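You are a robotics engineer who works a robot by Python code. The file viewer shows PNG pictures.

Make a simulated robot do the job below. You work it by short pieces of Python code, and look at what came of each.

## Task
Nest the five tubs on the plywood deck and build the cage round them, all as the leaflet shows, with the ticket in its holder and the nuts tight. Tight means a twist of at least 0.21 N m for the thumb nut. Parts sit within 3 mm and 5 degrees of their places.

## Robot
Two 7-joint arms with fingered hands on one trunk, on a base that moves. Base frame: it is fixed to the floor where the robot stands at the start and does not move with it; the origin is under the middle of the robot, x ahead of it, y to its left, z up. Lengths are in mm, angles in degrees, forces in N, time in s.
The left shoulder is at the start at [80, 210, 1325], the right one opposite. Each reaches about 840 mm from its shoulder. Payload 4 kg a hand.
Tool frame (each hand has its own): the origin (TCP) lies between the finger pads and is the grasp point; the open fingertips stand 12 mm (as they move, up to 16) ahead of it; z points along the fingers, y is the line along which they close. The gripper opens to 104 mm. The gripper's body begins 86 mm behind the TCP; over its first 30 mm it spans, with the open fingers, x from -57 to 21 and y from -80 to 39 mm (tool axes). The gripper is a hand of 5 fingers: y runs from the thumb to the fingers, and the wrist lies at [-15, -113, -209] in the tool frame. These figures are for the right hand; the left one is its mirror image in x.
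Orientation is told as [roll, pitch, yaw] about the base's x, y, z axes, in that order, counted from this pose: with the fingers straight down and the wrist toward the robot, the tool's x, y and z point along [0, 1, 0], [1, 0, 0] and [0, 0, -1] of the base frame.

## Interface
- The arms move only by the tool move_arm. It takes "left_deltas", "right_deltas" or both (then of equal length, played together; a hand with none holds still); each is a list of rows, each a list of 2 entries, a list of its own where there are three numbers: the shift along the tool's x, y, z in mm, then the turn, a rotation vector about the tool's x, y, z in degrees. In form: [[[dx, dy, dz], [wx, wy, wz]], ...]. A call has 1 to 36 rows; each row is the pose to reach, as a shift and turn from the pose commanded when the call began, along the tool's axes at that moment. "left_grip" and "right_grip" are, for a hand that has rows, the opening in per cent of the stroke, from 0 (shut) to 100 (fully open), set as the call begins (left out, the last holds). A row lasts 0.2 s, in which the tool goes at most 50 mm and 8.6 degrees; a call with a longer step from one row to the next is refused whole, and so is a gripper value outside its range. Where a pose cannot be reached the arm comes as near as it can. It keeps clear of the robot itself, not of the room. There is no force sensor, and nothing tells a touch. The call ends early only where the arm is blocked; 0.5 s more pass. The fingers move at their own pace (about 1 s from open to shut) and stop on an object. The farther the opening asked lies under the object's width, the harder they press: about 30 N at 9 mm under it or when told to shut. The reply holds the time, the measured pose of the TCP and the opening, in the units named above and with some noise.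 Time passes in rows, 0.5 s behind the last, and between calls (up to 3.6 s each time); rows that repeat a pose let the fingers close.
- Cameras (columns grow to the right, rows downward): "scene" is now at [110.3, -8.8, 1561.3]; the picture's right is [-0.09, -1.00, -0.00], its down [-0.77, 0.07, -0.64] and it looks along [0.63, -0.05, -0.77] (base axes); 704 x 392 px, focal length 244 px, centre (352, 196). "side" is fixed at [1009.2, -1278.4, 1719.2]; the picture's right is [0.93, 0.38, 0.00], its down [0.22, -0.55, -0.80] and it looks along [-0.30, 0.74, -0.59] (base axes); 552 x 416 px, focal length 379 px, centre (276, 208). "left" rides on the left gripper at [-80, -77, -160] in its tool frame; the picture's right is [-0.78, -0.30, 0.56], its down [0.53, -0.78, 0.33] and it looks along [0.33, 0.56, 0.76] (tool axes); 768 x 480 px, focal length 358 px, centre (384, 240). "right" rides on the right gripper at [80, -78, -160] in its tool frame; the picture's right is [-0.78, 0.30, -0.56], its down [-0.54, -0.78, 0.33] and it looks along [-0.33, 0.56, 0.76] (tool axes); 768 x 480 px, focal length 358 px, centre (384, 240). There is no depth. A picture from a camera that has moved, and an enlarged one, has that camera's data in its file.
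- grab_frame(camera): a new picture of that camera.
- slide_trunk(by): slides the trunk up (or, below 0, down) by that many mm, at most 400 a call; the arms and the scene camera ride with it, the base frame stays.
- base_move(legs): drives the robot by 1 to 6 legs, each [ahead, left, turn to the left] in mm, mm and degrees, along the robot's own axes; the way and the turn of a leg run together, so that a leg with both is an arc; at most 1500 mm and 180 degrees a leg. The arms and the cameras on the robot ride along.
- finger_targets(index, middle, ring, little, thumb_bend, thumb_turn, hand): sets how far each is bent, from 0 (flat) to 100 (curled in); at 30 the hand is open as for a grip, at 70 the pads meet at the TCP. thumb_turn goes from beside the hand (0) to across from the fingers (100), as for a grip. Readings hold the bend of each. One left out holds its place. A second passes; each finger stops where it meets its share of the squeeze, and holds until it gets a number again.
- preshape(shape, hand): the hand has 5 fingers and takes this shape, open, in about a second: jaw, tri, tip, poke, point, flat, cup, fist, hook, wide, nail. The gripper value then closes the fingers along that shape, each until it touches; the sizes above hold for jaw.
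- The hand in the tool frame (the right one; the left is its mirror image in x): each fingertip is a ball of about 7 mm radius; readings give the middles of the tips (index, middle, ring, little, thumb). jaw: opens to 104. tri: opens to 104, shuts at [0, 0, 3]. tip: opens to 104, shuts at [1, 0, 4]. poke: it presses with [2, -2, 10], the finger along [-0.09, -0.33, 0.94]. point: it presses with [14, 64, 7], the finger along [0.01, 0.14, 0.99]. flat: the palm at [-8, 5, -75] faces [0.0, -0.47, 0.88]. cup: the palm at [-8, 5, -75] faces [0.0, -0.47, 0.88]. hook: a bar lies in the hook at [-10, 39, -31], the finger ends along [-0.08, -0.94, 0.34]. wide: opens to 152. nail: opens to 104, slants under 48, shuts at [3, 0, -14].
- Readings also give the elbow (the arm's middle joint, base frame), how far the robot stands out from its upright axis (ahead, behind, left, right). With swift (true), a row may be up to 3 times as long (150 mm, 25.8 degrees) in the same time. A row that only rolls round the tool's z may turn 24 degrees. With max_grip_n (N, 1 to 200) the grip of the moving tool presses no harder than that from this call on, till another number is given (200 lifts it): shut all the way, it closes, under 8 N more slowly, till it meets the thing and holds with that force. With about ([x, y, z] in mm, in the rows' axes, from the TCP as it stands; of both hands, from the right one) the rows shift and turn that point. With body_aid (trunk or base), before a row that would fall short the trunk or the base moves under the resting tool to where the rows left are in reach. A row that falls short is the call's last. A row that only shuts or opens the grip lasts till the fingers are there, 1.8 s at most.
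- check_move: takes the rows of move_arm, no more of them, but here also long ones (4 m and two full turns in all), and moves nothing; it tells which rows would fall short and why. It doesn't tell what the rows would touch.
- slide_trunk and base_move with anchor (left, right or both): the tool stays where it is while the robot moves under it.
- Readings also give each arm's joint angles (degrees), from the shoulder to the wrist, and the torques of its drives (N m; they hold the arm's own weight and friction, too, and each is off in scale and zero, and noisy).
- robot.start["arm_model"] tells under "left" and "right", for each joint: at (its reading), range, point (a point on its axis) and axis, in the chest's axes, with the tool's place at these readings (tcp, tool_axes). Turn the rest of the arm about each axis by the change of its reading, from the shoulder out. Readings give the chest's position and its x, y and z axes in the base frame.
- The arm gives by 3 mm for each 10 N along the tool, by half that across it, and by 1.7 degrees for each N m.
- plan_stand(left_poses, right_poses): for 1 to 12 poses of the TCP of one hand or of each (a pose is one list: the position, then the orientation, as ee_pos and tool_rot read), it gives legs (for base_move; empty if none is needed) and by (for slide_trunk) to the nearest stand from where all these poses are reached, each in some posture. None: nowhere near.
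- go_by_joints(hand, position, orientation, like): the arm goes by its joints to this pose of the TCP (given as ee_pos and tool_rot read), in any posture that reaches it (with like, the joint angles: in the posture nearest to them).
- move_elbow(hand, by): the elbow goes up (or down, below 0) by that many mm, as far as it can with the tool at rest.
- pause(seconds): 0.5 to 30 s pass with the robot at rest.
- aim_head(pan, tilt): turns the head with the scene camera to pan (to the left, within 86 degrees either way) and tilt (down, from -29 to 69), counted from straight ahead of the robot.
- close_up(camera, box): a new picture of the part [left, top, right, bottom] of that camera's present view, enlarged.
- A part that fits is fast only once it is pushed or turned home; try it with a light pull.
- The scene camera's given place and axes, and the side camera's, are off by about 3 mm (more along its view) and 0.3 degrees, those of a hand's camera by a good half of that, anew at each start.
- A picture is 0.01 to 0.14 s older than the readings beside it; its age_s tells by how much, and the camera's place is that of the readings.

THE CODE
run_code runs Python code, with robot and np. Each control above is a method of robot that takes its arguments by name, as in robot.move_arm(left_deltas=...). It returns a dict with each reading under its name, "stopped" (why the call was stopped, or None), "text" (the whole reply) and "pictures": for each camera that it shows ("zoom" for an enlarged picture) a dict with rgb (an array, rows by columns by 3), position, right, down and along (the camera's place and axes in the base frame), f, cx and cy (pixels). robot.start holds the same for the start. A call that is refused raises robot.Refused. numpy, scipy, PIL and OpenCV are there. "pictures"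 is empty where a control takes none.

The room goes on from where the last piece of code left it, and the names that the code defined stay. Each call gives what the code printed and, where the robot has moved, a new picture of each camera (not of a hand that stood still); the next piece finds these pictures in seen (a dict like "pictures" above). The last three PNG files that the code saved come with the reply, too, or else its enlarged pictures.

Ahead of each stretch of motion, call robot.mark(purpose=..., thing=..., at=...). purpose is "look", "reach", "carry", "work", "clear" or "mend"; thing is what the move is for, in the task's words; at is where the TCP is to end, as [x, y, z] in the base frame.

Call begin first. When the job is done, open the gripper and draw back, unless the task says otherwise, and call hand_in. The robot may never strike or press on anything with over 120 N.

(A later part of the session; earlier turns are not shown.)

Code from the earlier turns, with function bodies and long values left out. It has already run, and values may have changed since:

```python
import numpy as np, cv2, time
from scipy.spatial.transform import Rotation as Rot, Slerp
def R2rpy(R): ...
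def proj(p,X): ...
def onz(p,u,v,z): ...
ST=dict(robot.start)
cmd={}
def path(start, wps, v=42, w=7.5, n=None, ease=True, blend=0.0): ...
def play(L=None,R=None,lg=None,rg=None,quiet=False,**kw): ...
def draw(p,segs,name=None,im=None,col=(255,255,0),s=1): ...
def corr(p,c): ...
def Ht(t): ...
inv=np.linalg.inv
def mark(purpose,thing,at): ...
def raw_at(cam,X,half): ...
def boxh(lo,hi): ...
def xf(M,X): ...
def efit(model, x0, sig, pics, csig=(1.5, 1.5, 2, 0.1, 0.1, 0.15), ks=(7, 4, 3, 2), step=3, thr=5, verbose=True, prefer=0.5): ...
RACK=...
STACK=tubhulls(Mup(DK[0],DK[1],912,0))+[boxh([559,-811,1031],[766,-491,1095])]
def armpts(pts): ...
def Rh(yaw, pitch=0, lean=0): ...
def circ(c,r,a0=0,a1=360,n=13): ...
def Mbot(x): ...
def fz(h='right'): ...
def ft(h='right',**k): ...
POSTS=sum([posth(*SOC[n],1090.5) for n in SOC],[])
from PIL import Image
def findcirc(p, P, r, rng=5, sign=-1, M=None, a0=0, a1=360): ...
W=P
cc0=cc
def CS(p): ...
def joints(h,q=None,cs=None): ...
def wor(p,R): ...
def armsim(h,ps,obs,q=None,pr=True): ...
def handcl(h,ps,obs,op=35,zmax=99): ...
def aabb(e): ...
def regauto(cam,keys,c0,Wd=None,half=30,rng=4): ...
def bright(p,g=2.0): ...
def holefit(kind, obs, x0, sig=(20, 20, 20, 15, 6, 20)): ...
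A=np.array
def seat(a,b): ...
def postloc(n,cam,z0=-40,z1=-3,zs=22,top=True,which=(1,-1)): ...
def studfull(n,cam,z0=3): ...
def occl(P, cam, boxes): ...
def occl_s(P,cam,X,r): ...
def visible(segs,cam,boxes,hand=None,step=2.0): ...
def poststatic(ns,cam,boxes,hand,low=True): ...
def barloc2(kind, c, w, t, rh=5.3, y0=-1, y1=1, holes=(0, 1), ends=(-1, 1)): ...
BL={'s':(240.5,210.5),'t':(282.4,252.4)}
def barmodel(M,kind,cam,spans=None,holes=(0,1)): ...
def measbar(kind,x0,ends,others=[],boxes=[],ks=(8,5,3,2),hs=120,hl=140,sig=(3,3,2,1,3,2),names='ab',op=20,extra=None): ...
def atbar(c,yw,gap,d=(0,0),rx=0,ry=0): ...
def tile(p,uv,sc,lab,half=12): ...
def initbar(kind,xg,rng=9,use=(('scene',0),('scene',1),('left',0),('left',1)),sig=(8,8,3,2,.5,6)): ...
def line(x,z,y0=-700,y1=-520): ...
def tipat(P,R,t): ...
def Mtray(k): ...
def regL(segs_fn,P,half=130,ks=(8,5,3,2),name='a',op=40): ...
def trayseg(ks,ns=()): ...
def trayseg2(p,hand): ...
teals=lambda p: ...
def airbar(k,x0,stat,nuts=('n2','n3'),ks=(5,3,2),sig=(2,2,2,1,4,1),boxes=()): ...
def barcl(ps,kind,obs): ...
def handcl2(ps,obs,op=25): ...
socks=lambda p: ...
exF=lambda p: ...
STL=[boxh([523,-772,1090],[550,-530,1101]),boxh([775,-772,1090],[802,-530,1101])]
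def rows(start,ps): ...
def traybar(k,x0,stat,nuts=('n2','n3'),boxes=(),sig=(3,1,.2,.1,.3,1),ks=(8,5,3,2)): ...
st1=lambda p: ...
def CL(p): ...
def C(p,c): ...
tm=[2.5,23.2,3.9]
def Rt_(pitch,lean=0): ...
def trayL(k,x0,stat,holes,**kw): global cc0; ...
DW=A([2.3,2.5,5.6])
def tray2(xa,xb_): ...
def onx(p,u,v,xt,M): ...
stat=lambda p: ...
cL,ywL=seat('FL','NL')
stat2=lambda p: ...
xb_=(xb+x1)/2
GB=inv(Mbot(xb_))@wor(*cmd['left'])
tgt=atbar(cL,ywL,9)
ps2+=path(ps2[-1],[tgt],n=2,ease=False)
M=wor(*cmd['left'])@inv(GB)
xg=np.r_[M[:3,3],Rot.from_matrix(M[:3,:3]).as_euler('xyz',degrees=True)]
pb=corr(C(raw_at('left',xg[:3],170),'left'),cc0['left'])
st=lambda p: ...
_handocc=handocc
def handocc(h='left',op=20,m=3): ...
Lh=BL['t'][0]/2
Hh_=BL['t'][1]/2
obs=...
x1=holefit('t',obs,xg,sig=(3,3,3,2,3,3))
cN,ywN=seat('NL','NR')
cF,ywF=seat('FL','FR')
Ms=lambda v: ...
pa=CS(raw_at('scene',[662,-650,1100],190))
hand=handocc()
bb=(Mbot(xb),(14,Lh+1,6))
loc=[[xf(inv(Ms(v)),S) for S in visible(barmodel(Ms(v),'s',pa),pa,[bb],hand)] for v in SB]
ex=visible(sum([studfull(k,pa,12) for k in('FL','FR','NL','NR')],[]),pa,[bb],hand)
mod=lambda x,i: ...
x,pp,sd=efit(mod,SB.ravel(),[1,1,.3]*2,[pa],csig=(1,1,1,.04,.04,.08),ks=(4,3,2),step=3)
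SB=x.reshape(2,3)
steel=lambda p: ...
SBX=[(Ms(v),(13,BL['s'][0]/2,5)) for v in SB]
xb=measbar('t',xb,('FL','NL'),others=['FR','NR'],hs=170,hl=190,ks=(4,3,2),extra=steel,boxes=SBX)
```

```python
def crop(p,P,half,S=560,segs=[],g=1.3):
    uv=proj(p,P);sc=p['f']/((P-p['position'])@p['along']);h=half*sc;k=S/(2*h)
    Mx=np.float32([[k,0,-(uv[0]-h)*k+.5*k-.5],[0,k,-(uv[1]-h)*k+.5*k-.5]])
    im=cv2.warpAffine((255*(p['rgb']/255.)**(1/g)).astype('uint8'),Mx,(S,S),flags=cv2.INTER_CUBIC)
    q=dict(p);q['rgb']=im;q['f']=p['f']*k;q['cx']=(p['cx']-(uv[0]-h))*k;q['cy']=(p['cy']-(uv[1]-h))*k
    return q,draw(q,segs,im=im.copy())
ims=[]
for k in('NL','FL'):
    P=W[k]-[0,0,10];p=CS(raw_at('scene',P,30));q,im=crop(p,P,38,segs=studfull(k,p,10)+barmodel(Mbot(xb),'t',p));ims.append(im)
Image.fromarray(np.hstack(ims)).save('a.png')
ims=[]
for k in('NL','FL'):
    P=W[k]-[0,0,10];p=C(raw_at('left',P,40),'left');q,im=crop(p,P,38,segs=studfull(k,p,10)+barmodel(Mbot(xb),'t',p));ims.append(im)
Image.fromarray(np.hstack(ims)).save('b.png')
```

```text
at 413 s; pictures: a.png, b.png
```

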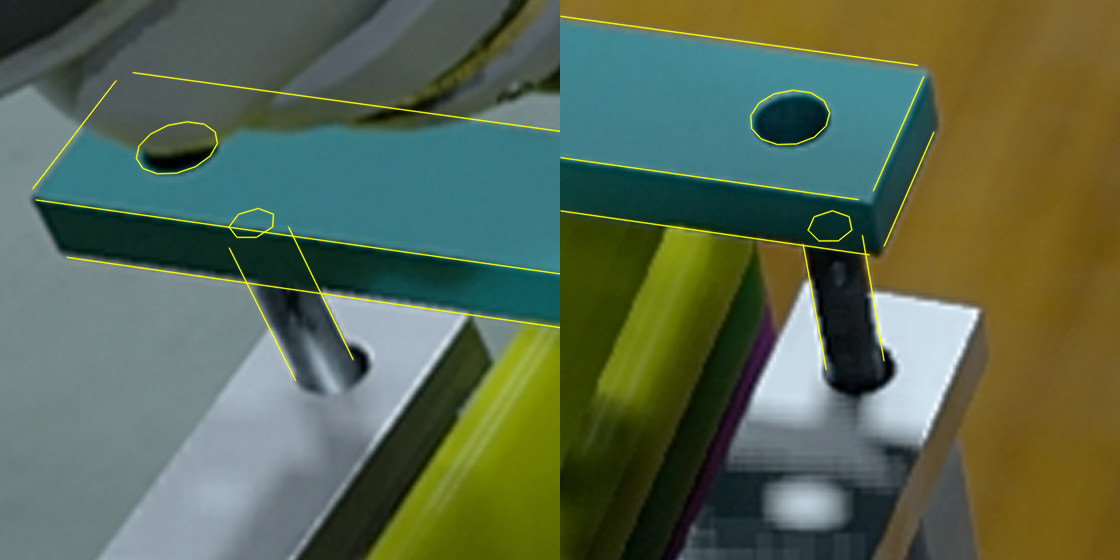

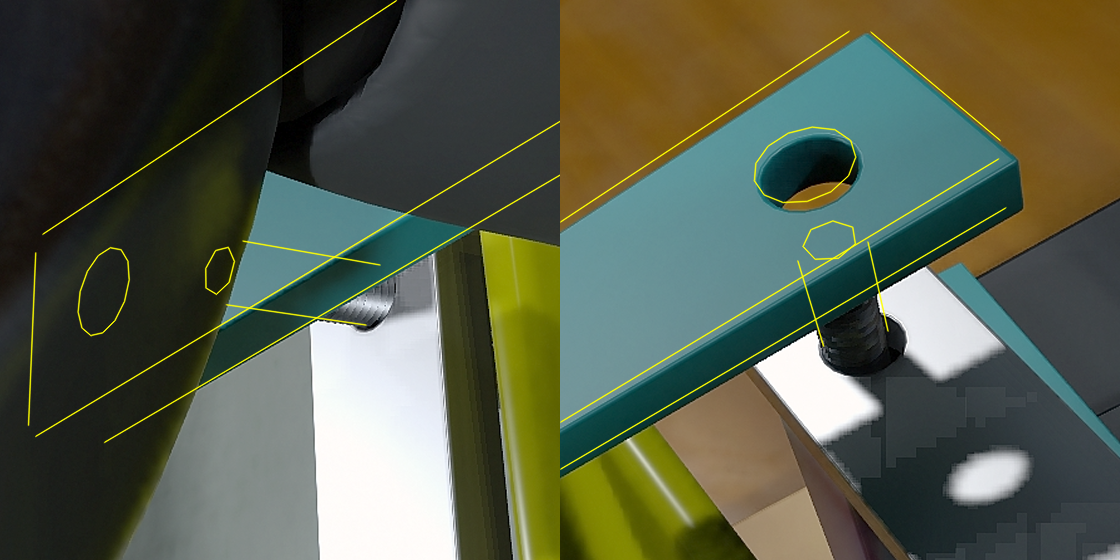

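```python
GB=inv(Mbot(xb))@wor(*cmd['left'])
tgt=atbar(cL,ywL,3.0);print(tgt[0],R2rpy(tgt[1]))
mark('carry','teal bar',tgt[0])
r=play(L=path(cmd['left'],[tgt],n=3,ease=False));print(fz('left'),ST['left_fingertips'])
xg=np.r_[cL[0],cL[1],cL[2]+8,0,0,ywL]
xb=measbar('t',xg,('FL','NL'),others=['FR','NR'],hs=170,hl=190,ks=(5,3,2),extra=steel,boxes=SBX)
```

```text
[ 668.2 -556.  1135.8] [ 1.6 -5.3 90.3]
left pos [666.2, -557.5, 1137.0] rot [1.5, -5.7, 90.6] w 21.6 | cmd [ 668.2 -556.  1135.8] [ 1.6 -5.3 90.3] q [75.5, 99.4, -119.3, 88.0, 68.7, -24.0, 42.9] elbow [562.7, -935.5, 1481.6]
 tq [-0.75, 13.29, 4.54, -0.4, -0.43, 1.23, 0.05] defl [-2.0, -1.5, 1.2] [[-7.1, 24.6, 6.8], [12.7, 25.0, 8.2], [28.7, 27.5, 0.2], [42.8, 26.2, -12.9], [2.6, -9.9, 2.0]]
n [460, 242] of [562, 321] med px 0.17 cam [[0.06, -0.16, -0.28, 0.02, -0.01, -0.05], [-1.81, -1.68, 0.18, -0.03, 0.03, -0.23]]
n [466, 240] of [551, 310] med px 0.17 cam [[0.08, -0.1, -0.14, 0.0, 0.0, -0.03], [-0.39, -0.09, 0.02, -0.04, 0.05, -0.07]]
FL hole - stud [0.68, 0.65, 3.5]
NL hole - stud [0.18, 0.53, 5.25]
pose [663.08, -545.43, 1136.29, -0.4, 0.33, -90.08] sd [0.21, 0.66, 0.77, 0.36, 0.57, 0.3]
at 414 s; pictures: scene, left, side, a.png, b.png
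```

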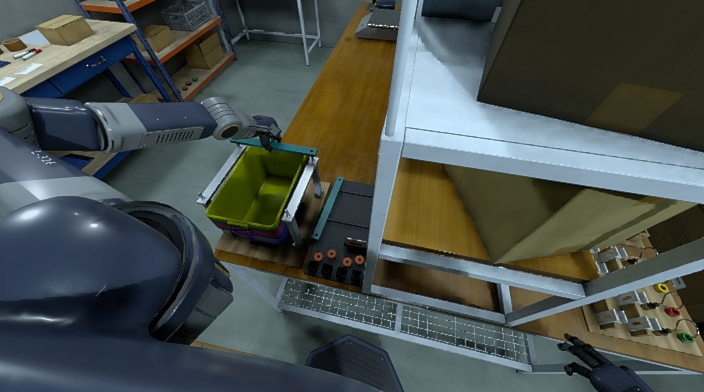

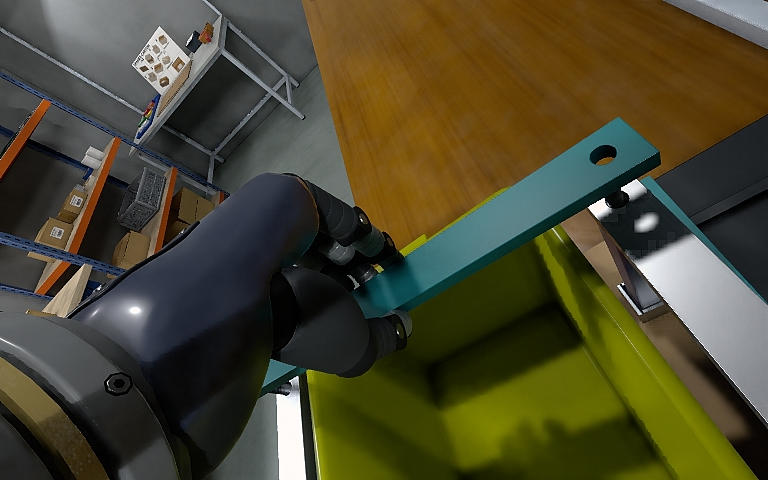

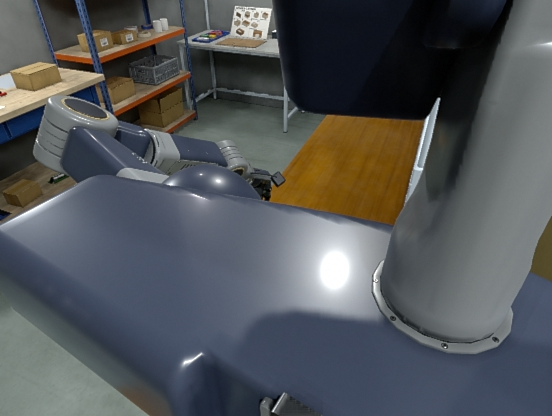

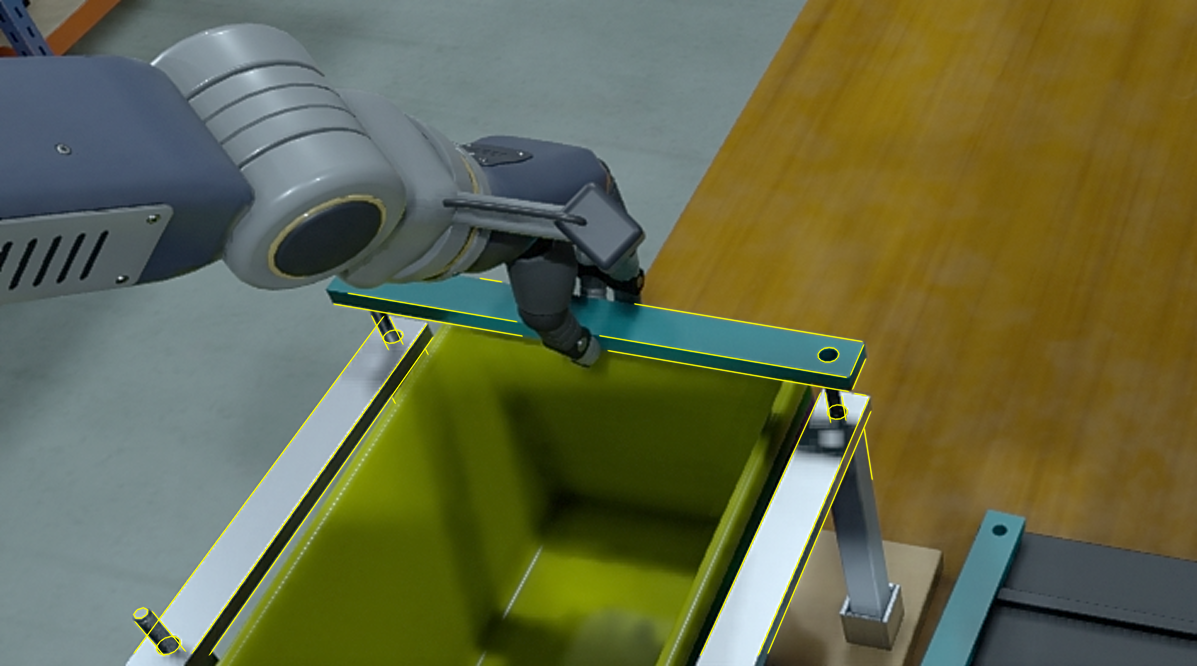

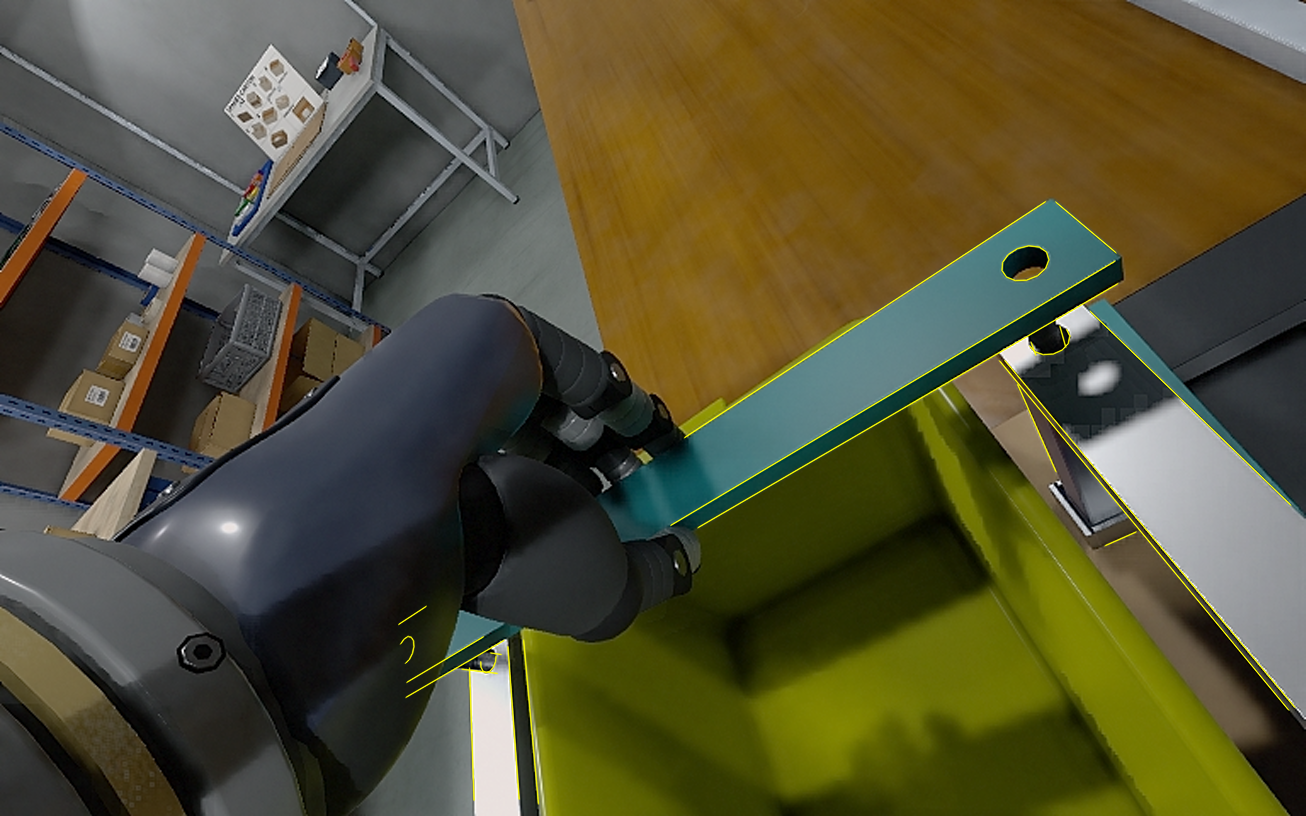

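```python
xm=(xb+xg)/2;xm[2]=xb[2]
GB=inv(Mbot(xm))@wor(*cmd['left'])
tgt=atbar(cL,ywL,-8.0)
mark('carry','teal bar',atbar(cL,ywL,-26)[0])
r=play(L=path(cmd['left'],[tgt],n=5));print(fz('left'),ST['left_fingertips'])
xg=np.r_[cL[0],cL[1],cL[2]-3,0,0,ywL]
xb=measbar('t',xg,('FL','NL'),others=['FR','NR'],hs=170,hl=190,ks=(5,3,2),extra=steel,boxes=SBX)
```

```text
left pos [665.5, -557.5, 1123.1] rot [1.5, -5.7, 90.6] w 21.6 | cmd [ 667.9 -556.3 1123.4] [ 1.4 -5.2 90.4] q [75.5, 97.2, -119.6, 87.3, 65.6, -23.8, 44.2] elbow [561.1, -936.4, 1470.8]
 tq [-0.26, 13.64, 4.77, -0.01, -0.34, 1.19, 0.05] defl [-2.4, -1.2, -0.3] [[-7.1, 24.6, 6.8], [12.7, 25.0, 8.2], [28.7, 27.5, 0.2], [42.8, 26.2, -12.9], [2.6, -9.9, 2.0]]
n [426, 239] of [519, 312] med px 0.19 cam [[-0.01, -0.07, -0.36, 0.01, -0.01, -0.04], [-2.12, -1.12, 0.76, -0.08, 0.07, -0.24]]
n [427, 225] of [522, 304] med px 0.17 cam [[0.17, -0.01, -0.13, 0.01, -0.01, -0.02], [-0.25, -0.16, 0.04, -0.04, 0.04, -0.03]]
FL hole - stud [0.57, 0.07, -9.23]
NL hole - stud [0.08, 1.12, -8.52]
pose [662.95, -545.4, 1123.04, -0.16, 0.02, -90.34] sd [0.21, 0.84, 0.92, 0.42, 0.58, 0.36]
at 416 s; pictures: scene, left, side, a.png, b.png
```

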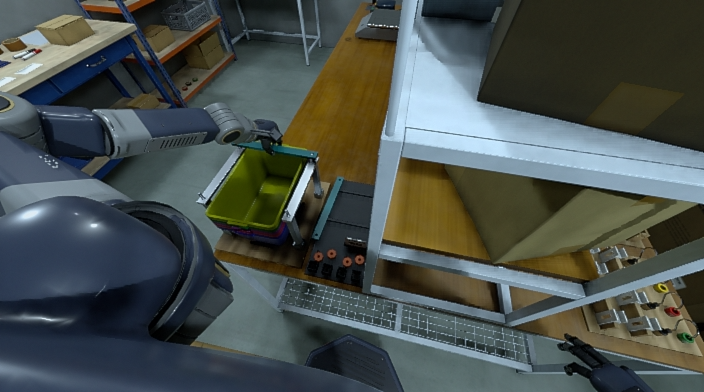

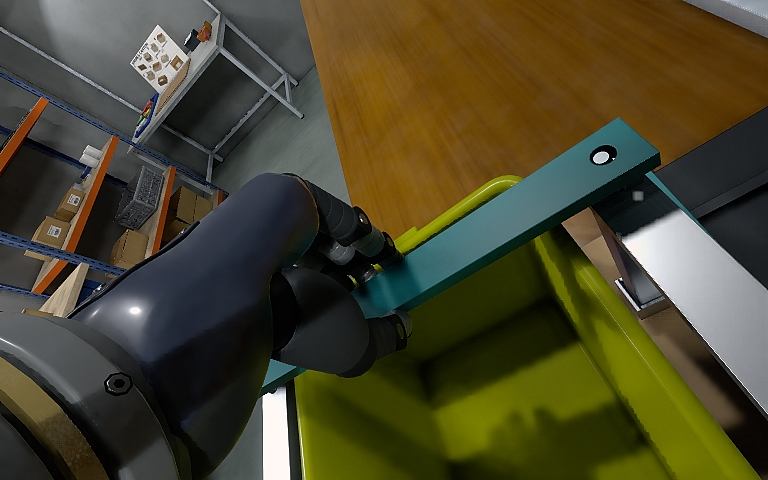

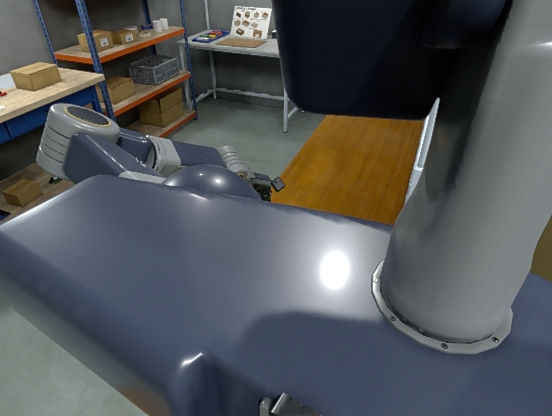

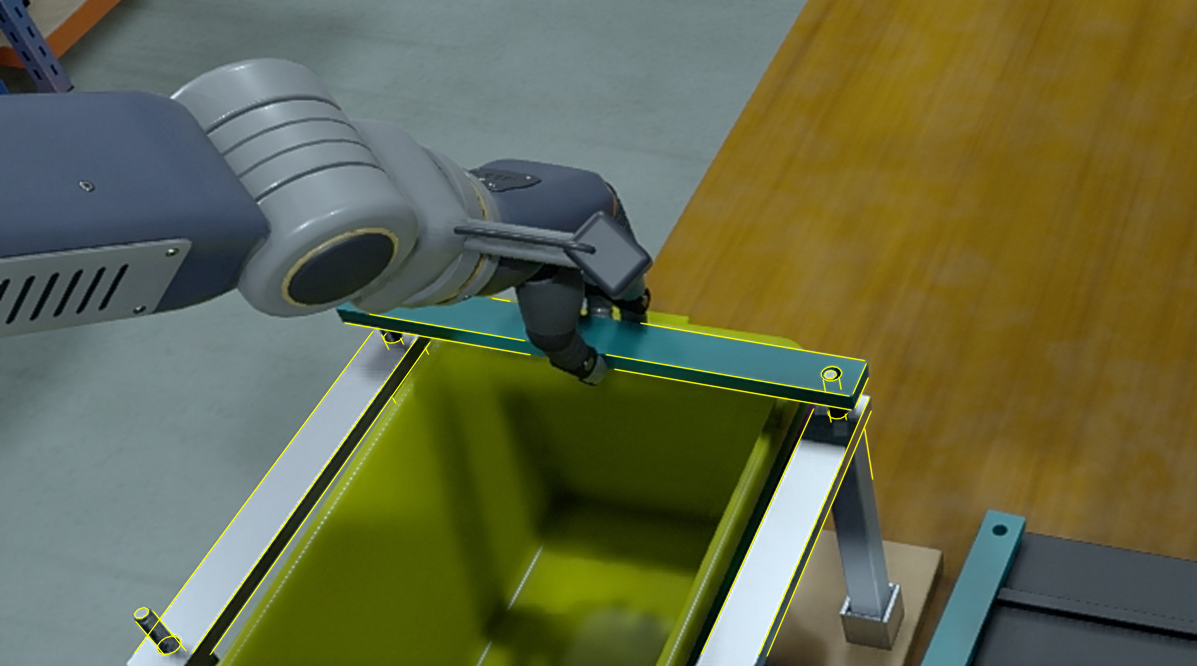

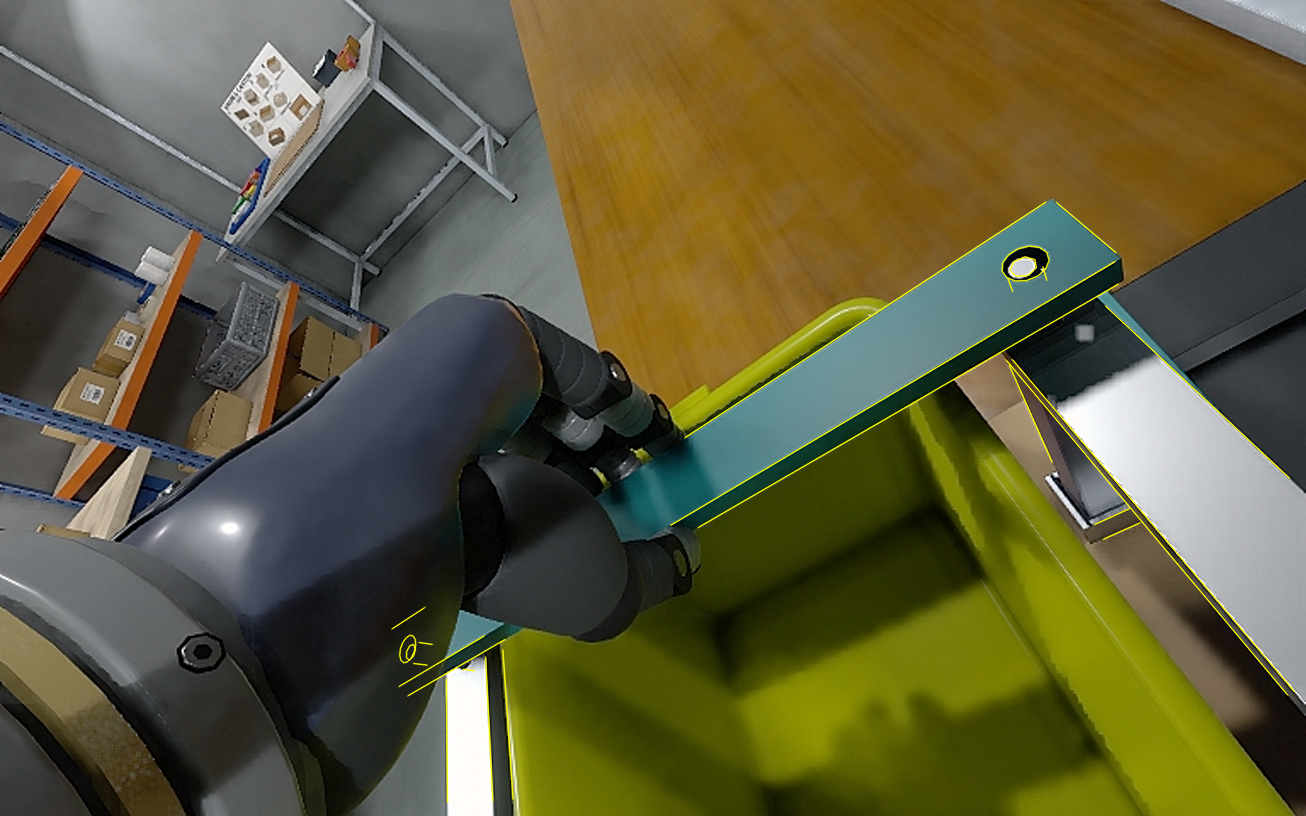

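```python
tgt=(cmd['left'][0]+[-0.2,-0.3,-16.6],cmd['left'][1])
r=play(L=path(cmd['left'],[tgt],n=5));print(fz('left'),ST['left_fingertips'])
mark('clear','teal bar',tgt[0]+[0,0,50])
ft('left',index=46,middle=46,ring=46,thumb_bend=54)
xg=np.r_[cL[0],cL[1],1105.7,0,0,ywL]
xb=measbar('t',xg,('FL','NL'),others=['FR','NR'],hs=170,hl=190,ks=(5,3,2),extra=steel,boxes=SBX,op=45)
```

```text
left pos [666.0, -557.0, 1109.6] rot [1.3, -5.5, 90.4] w 21.6 | cmd [ 667.7 -556.6 1106.8] [ 1.4 -5.2 90.4] q [75.4, 94.3, -119.8, 86.1, 62.1, -23.6, 45.4] elbow [562.2, -935.8, 1456.0]
 tq [-0.55, 13.63, 4.48, -0.1, -0.31, 1.32, -0.03] defl [-1.7, -0.4, 2.8] [[-7.1, 24.6, 6.8], [12.7, 25.0, 8.2], [28.7, 27.5, 0.2], [42.8, 26.2, -12.9], [2.6, -9.9, 2.0]]
[46.0, 46.0, 46.0, 58.0, 50.0, 100.0] [[-6.3, 37.7, 4.3], [10.7, 37.8, 4.1], [26.4, 39.3, -0.3], [42.8, 26.2, -12.9], [7.2, -28.1, 1.9]] 52.7
n [401, 225] of [518, 356] med px 0.18 cam [[-0.26, 0.02, 0.11, 0.0, -0.01, -0.02], [-0.46, -2.05, 0.85, 0.06, 0.02, -0.26]]
n [398, 219] of [516, 362] med px 0.18 cam [[0.07, -0.02, -0.02, 0.0, -0.0, -0.01], [-0.04, -0.1, 0.13, -0.02, 0.02, -0.01]]
FL hole - stud [-0.21, 0.89, -25.98]
NL hole - stud [-0.7, 1.92, -26.98]
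pose [662.14, -544.64, 1105.43, 0.23, 0.57, -90.34] sd [0.21, 0.85, 0.95, 0.44, 0.63, 0.35]
at 418 s; pictures: scene, left, side, a.png, b.png
```

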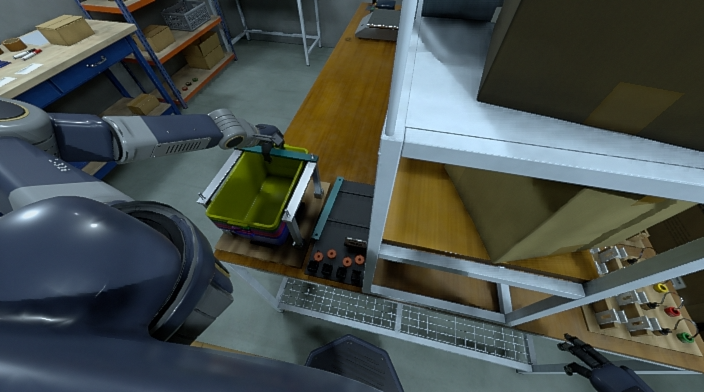

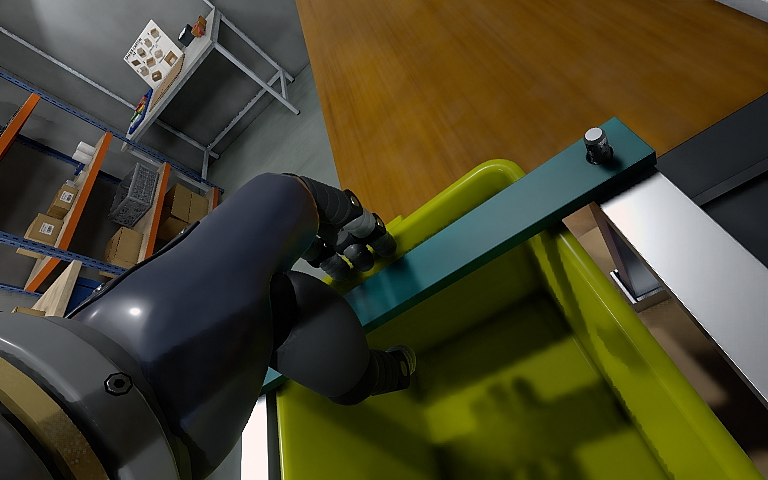

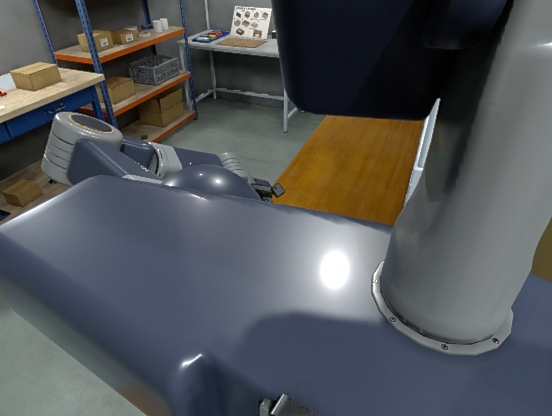

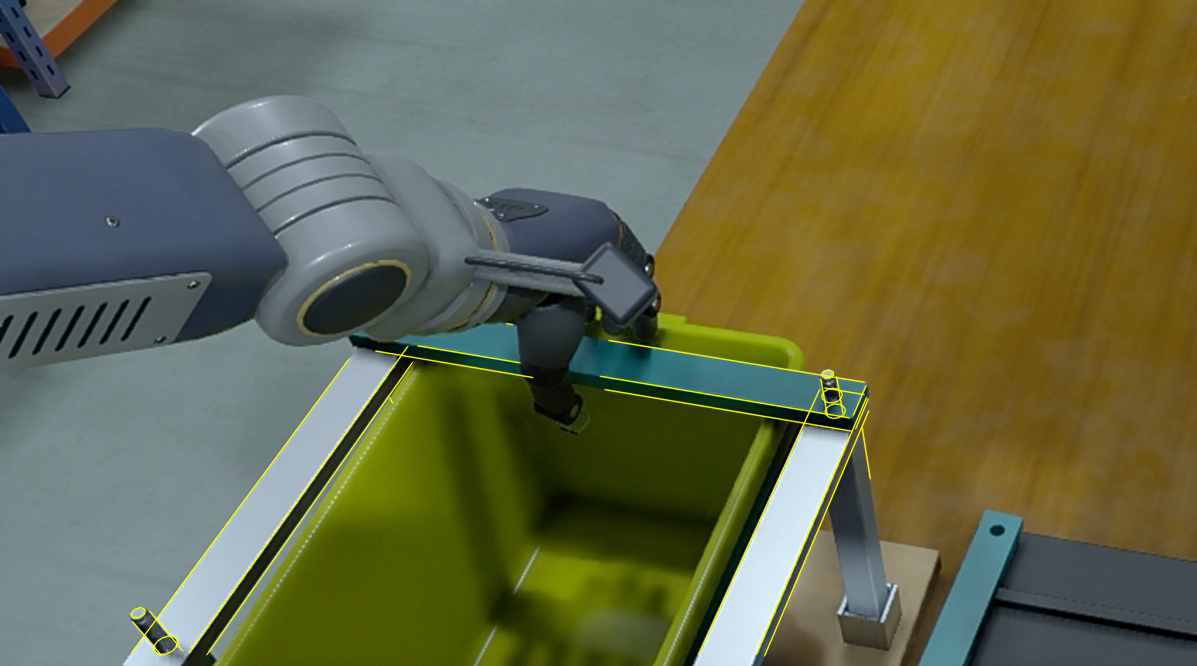

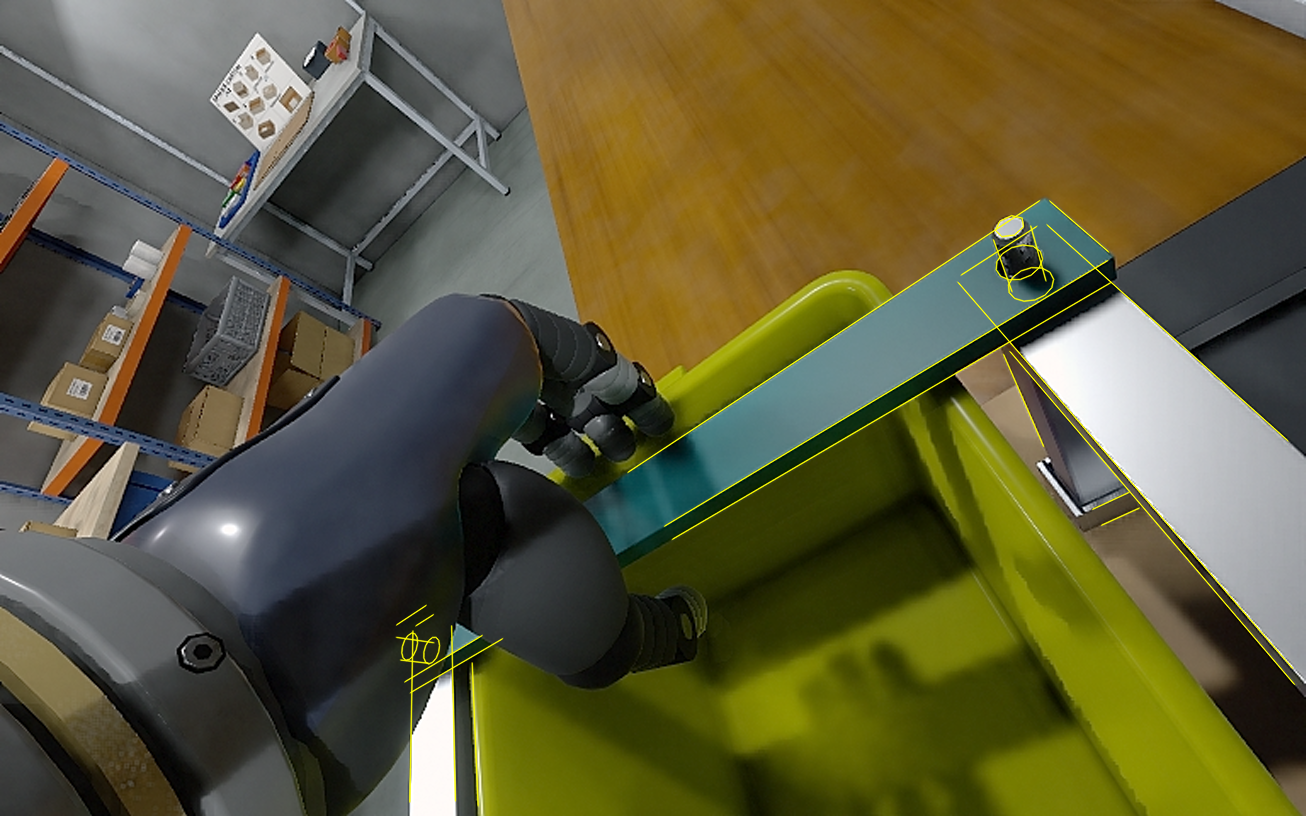

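```python
pa=CS(raw_at('scene',[850,-600,910],150))
Mk=lambda v:Mbot(np.r_[v[0],v[1],909.2,0,0,v[2]])
ob=[]
for j,P in enumerate(([848,-457,914.2],[826,-708,914.2])):
    P=A(P);p=CS(raw_at('scene',P,30));uv,s=findcirc(p,P,5.1,rng=9,sign=-1);ob.append(onz(p,*uv,914.2))
print(np.round(ob,1),np.linalg.norm(ob[0]-ob[1]));d=ob[0]-ob[1]
v0=np.r_[(ob[0]+ob[1])[:2]/2,np.degrees(np.arctan2(-d[0],d[1]))]
loc=[xf(inv(Mk(v0)),S) for S in barmodel(Mk(v0),'t',pa)]
ex=socks(pa)+[circ(W[n],4.4,0,360,12) for n in('n0','n1','n2')]
mod=lambda x,i:[xf(Mk(x),S) for S in loc]+ex
x,pp,sd=efit(mod,v0,[2,2,.7],[pa],csig=(1,1,1,.04,.04,.08),ks=(5,3,2),step=3);print(x.round(2),sd.round(2))
draw(bright(pp[0],1.4),mod(x,0),'a.png',s=1.8);x1t=x.copy()
```

```text
[[ 846.3 -456.7  914.2]
 [ 828.7 -708.3  914.2]] 252.14346934536246
n [270] of [443] med px 0.15 cam [[0.01, -0.36, 0.25, 0.01, -0.0, -0.03]]
[ 837.3 -581.8   -4. ] [0.2 0.4 0.1]
at 418 s; pictures: a.png
```

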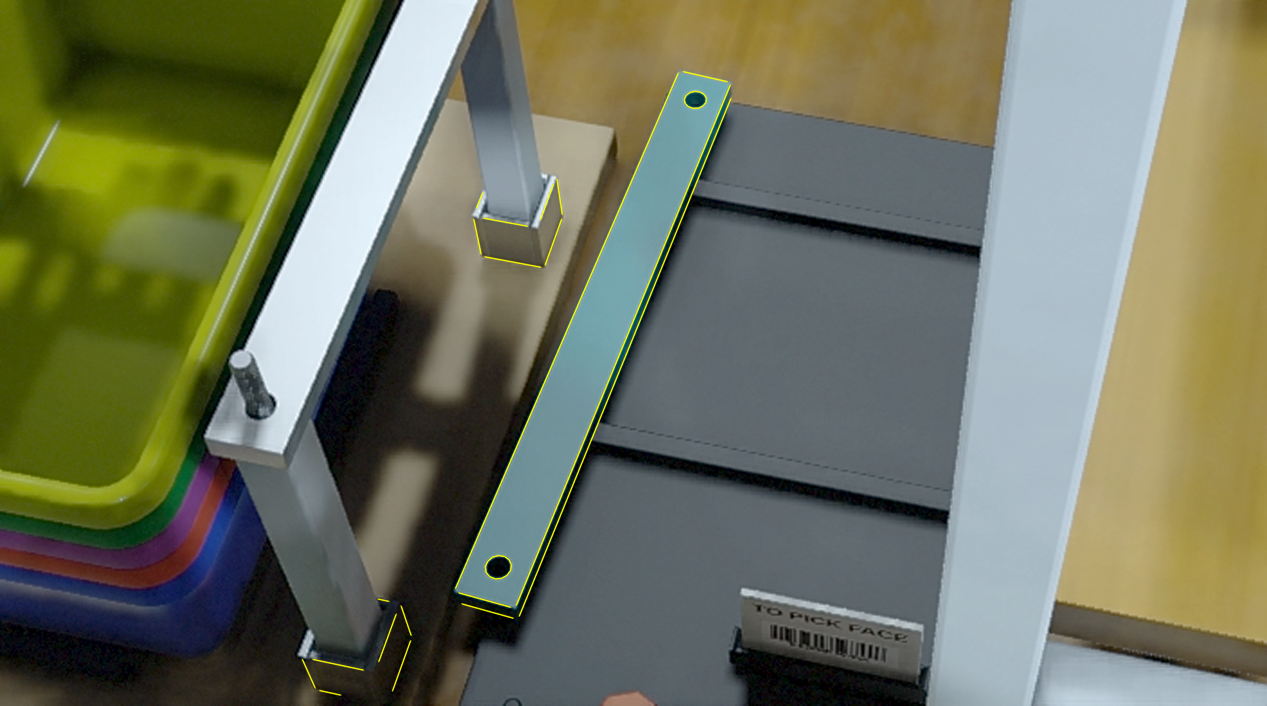

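```python
c1=x1t[:2];yw1=x1t[2];Rg=Rh(181.0+yw1,-2);ux=A([np.cos(np.radians(yw1)),np.sin(np.radians(yw1)),0]);uy=A([-ux[1],ux[0],0])
tpos=lambda s,z:np.r_[(np.r_[c1,0]+ux*s-uy*0.5)[:2],z]
p0,Rc_=cmd['left']
wA=[(p0+[0,0,22],Rc_),(p0+[25,-4,48],Rh(100,-3)),(A([800.,-580,1158]),Rh(152,5)),(A([866.,-584,1150]),Rh(176,9.5))]
psA=path(cmd['left'],wA[:1],n=2,ease=False)+path(wA[0],wA[1:],w=8,v=45)
hov=tipat(tpos(-21.3,932),Rg,tm)
wB=[(A([870.,-584,1040]),Rh(177,9.5)),(A([866.,-584,965]),Rh(177,8)),hov]
psB=path(psA[-1],wB,v=38,w=4)
psC=path(hov,[tipat(tpos(-21.3,917),Rg,tm)],n=3)+path(hov,[tipat(tpos(-3,917),Rg,tm)],n=1)
armsim('left',psA+psB+psC,RACK+STACK)
for ps in(psA,psB,psC): print(handcl('left',ps,RACK),handcl('left',ps,POSTS),handcl('left',ps,STACK))
print(len(POSTS),len(STACK),[aabb(e) for e in STACK],[aabb(e) for e in STL])
```

```text
[(30, 180), (28, 191), (28, 206), (31, 222), (34, 225), (39, 212), (33, 185), (26, 160), (21, 136), (17, 115), (14, 95), (13, 78), (12, 63), (13, 58), (15, 75), (18, 81), (21, 52), (23, 28), (25, 17), (26, 15), (25, 12), (25, 13), (24, 16), (24, 18), (25, 21), (25, 24), (24, 12)] [ 16.  50. -78.  39.  23. -91. 130.] elbow [ 794. -819. 1227.] wrist [ 977. -602. 1125.]
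[240, 242, 231, 213, 195, 179, 166, 155, 136, 115, 95, 78, 63, 58] [82, 84, 94, 82, 68, 55, 47, 38, 29, 25, 24, 32, 47, 52] [15, 26, 39, 54, 55, 56, 56, 56, 56, 56, 58, 65, 79, 87]
[74, 72, 51, 27, 16, 15, 11, 13, 15] [43, 32, 26, 25, 24, 21, 14, 8, 7] [76, 57, 49, 50, 49, 46, 38, 35, 33]
[18, 21, 24, 11] [7, 7, 7, 19] [33, 34, 38, 51]
8 3 [None, None, (array([ 559., -811., 1031.]), array([ 766., -491., 1095.]))] [(array([ 523., -772., 1090.]), array([ 550., -530., 1101.])), (array([ 775., -772., 1090.]), array([ 802., -530., 1101.]))]
at 418 s; pictures: none, as the robot has not moved
```

```python
Rg=Rh(181.0+yw1,-3.5);tpos=lambda s,z:np.r_[(np.r_[c1,0]+ux*s-uy*1.5)[:2],z]
hov=tipat(tpos(-21.3,932),Rg,tm)
wB=[(A([870.,-585,1040]),Rh(177,9.5)),(A([867.,-586,965]),Rh(177,8)),hov]
psB=path(psA[-1],wB,v=38,w=4);psB+=[]
TL=[boxh(Ht([662.4,-545.5,1105.7]),(142,13,5))] if False else []
print(handcl('left',psA,STL),handcl('left',psB,STL),handcl('left',psB,POSTS),handcl('left',psB,RACK))
mark('reach','teal bar',hov[0])
r=play(L=psA,quiet=True)
r=play(L=psB,lg=21.5);print(fz('left'),ST['left_fingertips'],ST['left_bend'])
x_,tp_=tray2(x1t,None)
```

```text
[80, 86, 92, 80, 67, 57, 52, 52, 51, 50, 48, 45, 51, 55] [42, 25, 14, 17, 22, 34, 41, 49, 53] [43, 32, 26, 26, 25, 21, 15, 10, 8] [75, 71, 47, 24, 15, 12, 8, 10, 13]
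left pos [836.0, -583.1, 930.6] rot [0.0, -3.6, 176.9] w 34.1 | cmd [ 837.1 -583.1  928.9] [  0.   -3.5 177. ] q [17.8, 67.1, -120.7, 45.8, 63.2, -82.4, 142.2] elbow [781.6, -768.9, 1315.9]
 tq [-0.58, 14.1, 1.46, 0.13, -0.51, -1.03, 0.0] defl [-1.1, -0.0, 1.7] [[-5.8, 22.9, 4.0], [10.7, 23.4, 4.2], [27.4, 23.4, 0.2], [42.8, 26.2, -12.9], [0.2, -23.8, 1.1]] [58.0, 58.0, 57.0, 58.0, 56.0, 100.0]
n [105, 193] of [171, 265] med px 0.13 cam [[-0.01, -0.17, 0.22, 0.01, -0.0, -0.01], [1.08, -1.41, -1.1, -0.04, 0.01, -0.08]]
[ 837.3 -582.2   -4.1]
true tcp [ 837.9 -579.7  933.8] minus cmd [0.8 3.3 4.9]
[[ 815.1 -572.7  931.2]
 [ 813.7 -589.1  931. ]
 [ 813.1 -605.8  935. ]
 [ 810.3 -621.1  948.3]
 [ 861.5 -581.2  931.2]]
at 424 s; pictures: scene, left, side, a.png, b.png
```

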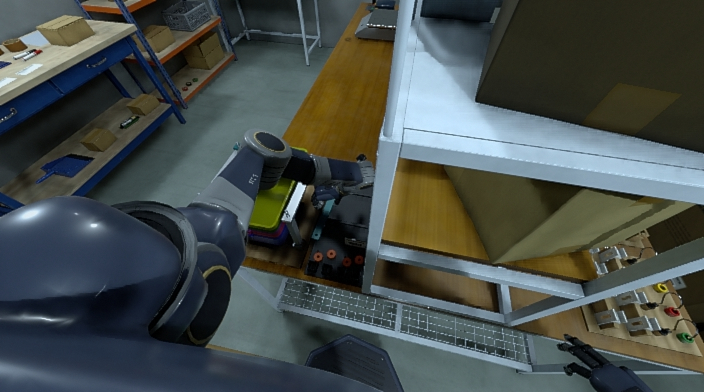

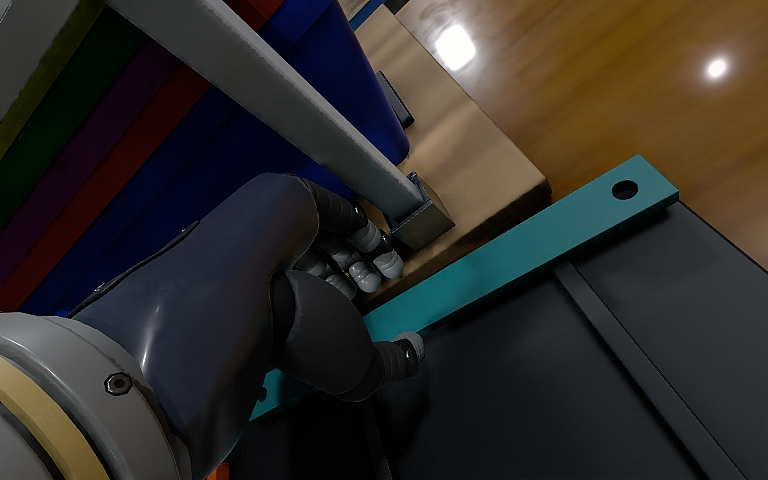

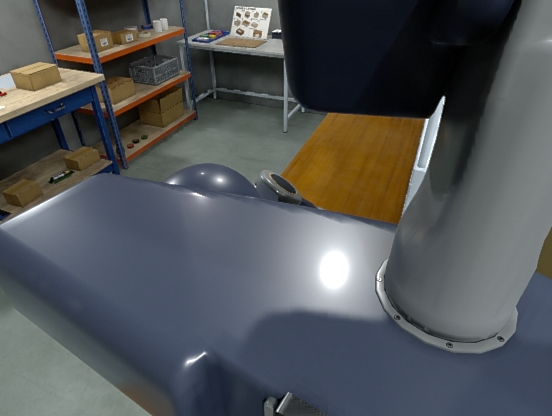

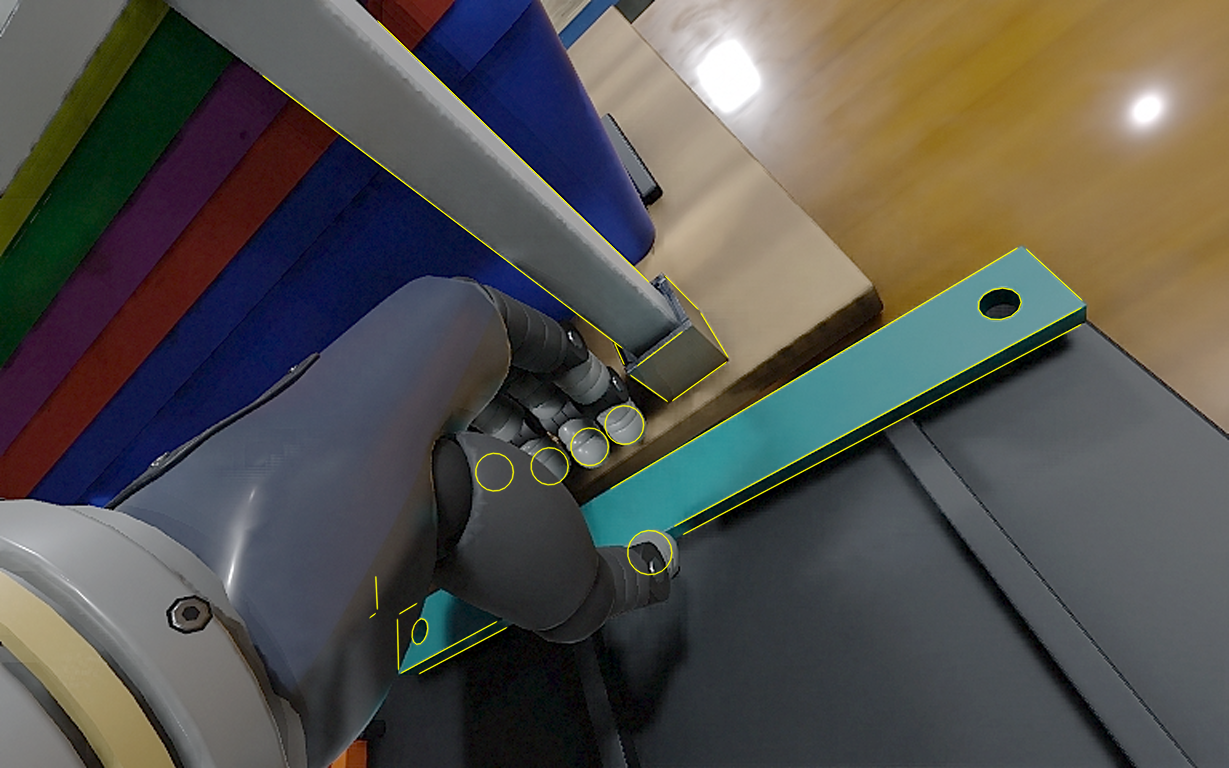

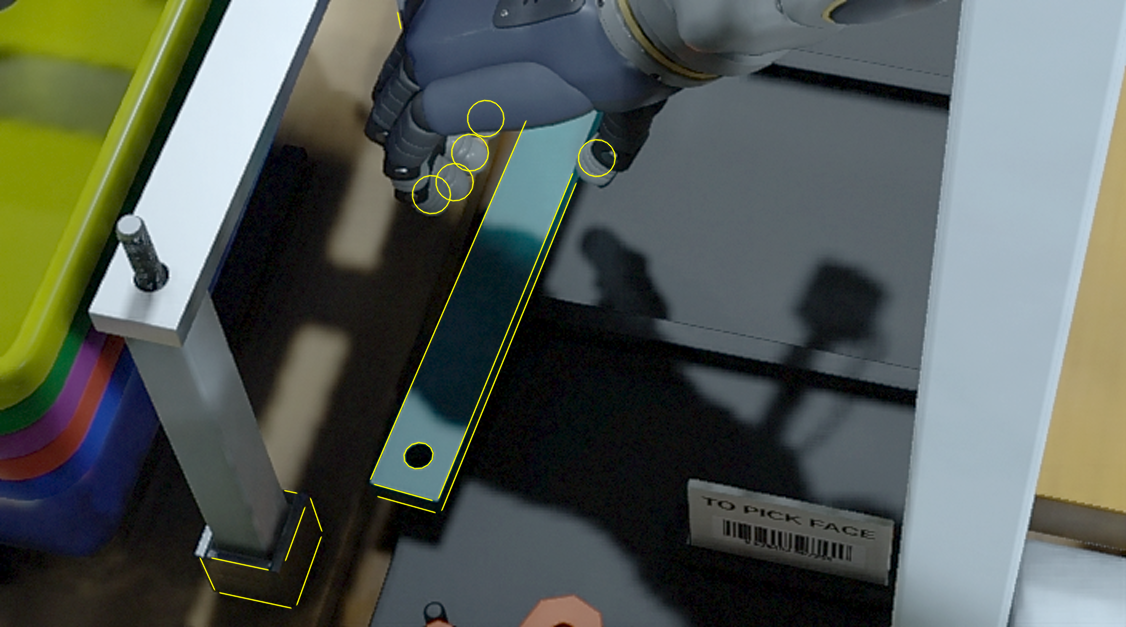

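```python
tpos=lambda s,z:np.r_[(np.r_[c1,0]+ux*s-uy*2.3)[:2],z]
a1=tipat(tpos(-20.3,918.0),Rg,tm);a2=tipat(tpos(-12,917.0),Rg,tm);a3=tipat(tpos(0,917.0),Rg,tm)
mark('work','teal bar',a3[0])
ps=path(cmd['left'],[a1],n=4)+path(a1,[a2],n=2,ease=False)+path(a2,[a3],n=4)
r=play(L=ps);print(fz('left'),ST['left_fingertips'])
x0_=x1t.copy();x0_[0]+=18
x_,tp_=tray2(x0_,None)
```

```text
left pos [855.7, -584.9, 916.5] rot [0.0, -3.5, 176.9] w 34.4 | cmd [ 858.3 -585.3  913.9] [  0.   -3.5 177. ] q [13.2, 64.2, -118.7, 40.5, 63.0, -82.0, 142.1] elbow [803.0, -767.6, 1302.7]
 tq [-0.8, 14.19, 1.49, 0.86, -0.53, -0.89, 0.01] defl [-2.6, 0.4, 2.6] [[-5.9, 24.0, 3.6], [10.7, 23.4, 4.2], [27.4, 23.4, 0.2], [42.8, 26.2, -12.9], [0.2, -23.8, 1.1]]
n [52, 100] of [175, 244] med px 0.20 cam [[0.3, -0.27, 0.06, 0.01, -0.01, -0.06], [1.47, -0.88, -0.1, 0.03, 0.02, 0.02]]
[ 853.7 -582.5   -3.4]
true tcp [ 858.9 -582.3  918.6] minus cmd [0.6 3.  4.7]
[[ 835.1 -575.1  916.4]
 [ 834.8 -591.7  915.8]
 [ 834.1 -608.4  919.8]
 [ 831.3 -623.7  933. ]
 [ 882.6 -583.8  916. ]]
at 427 s; pictures: scene, left, side, a.png, b.png
```

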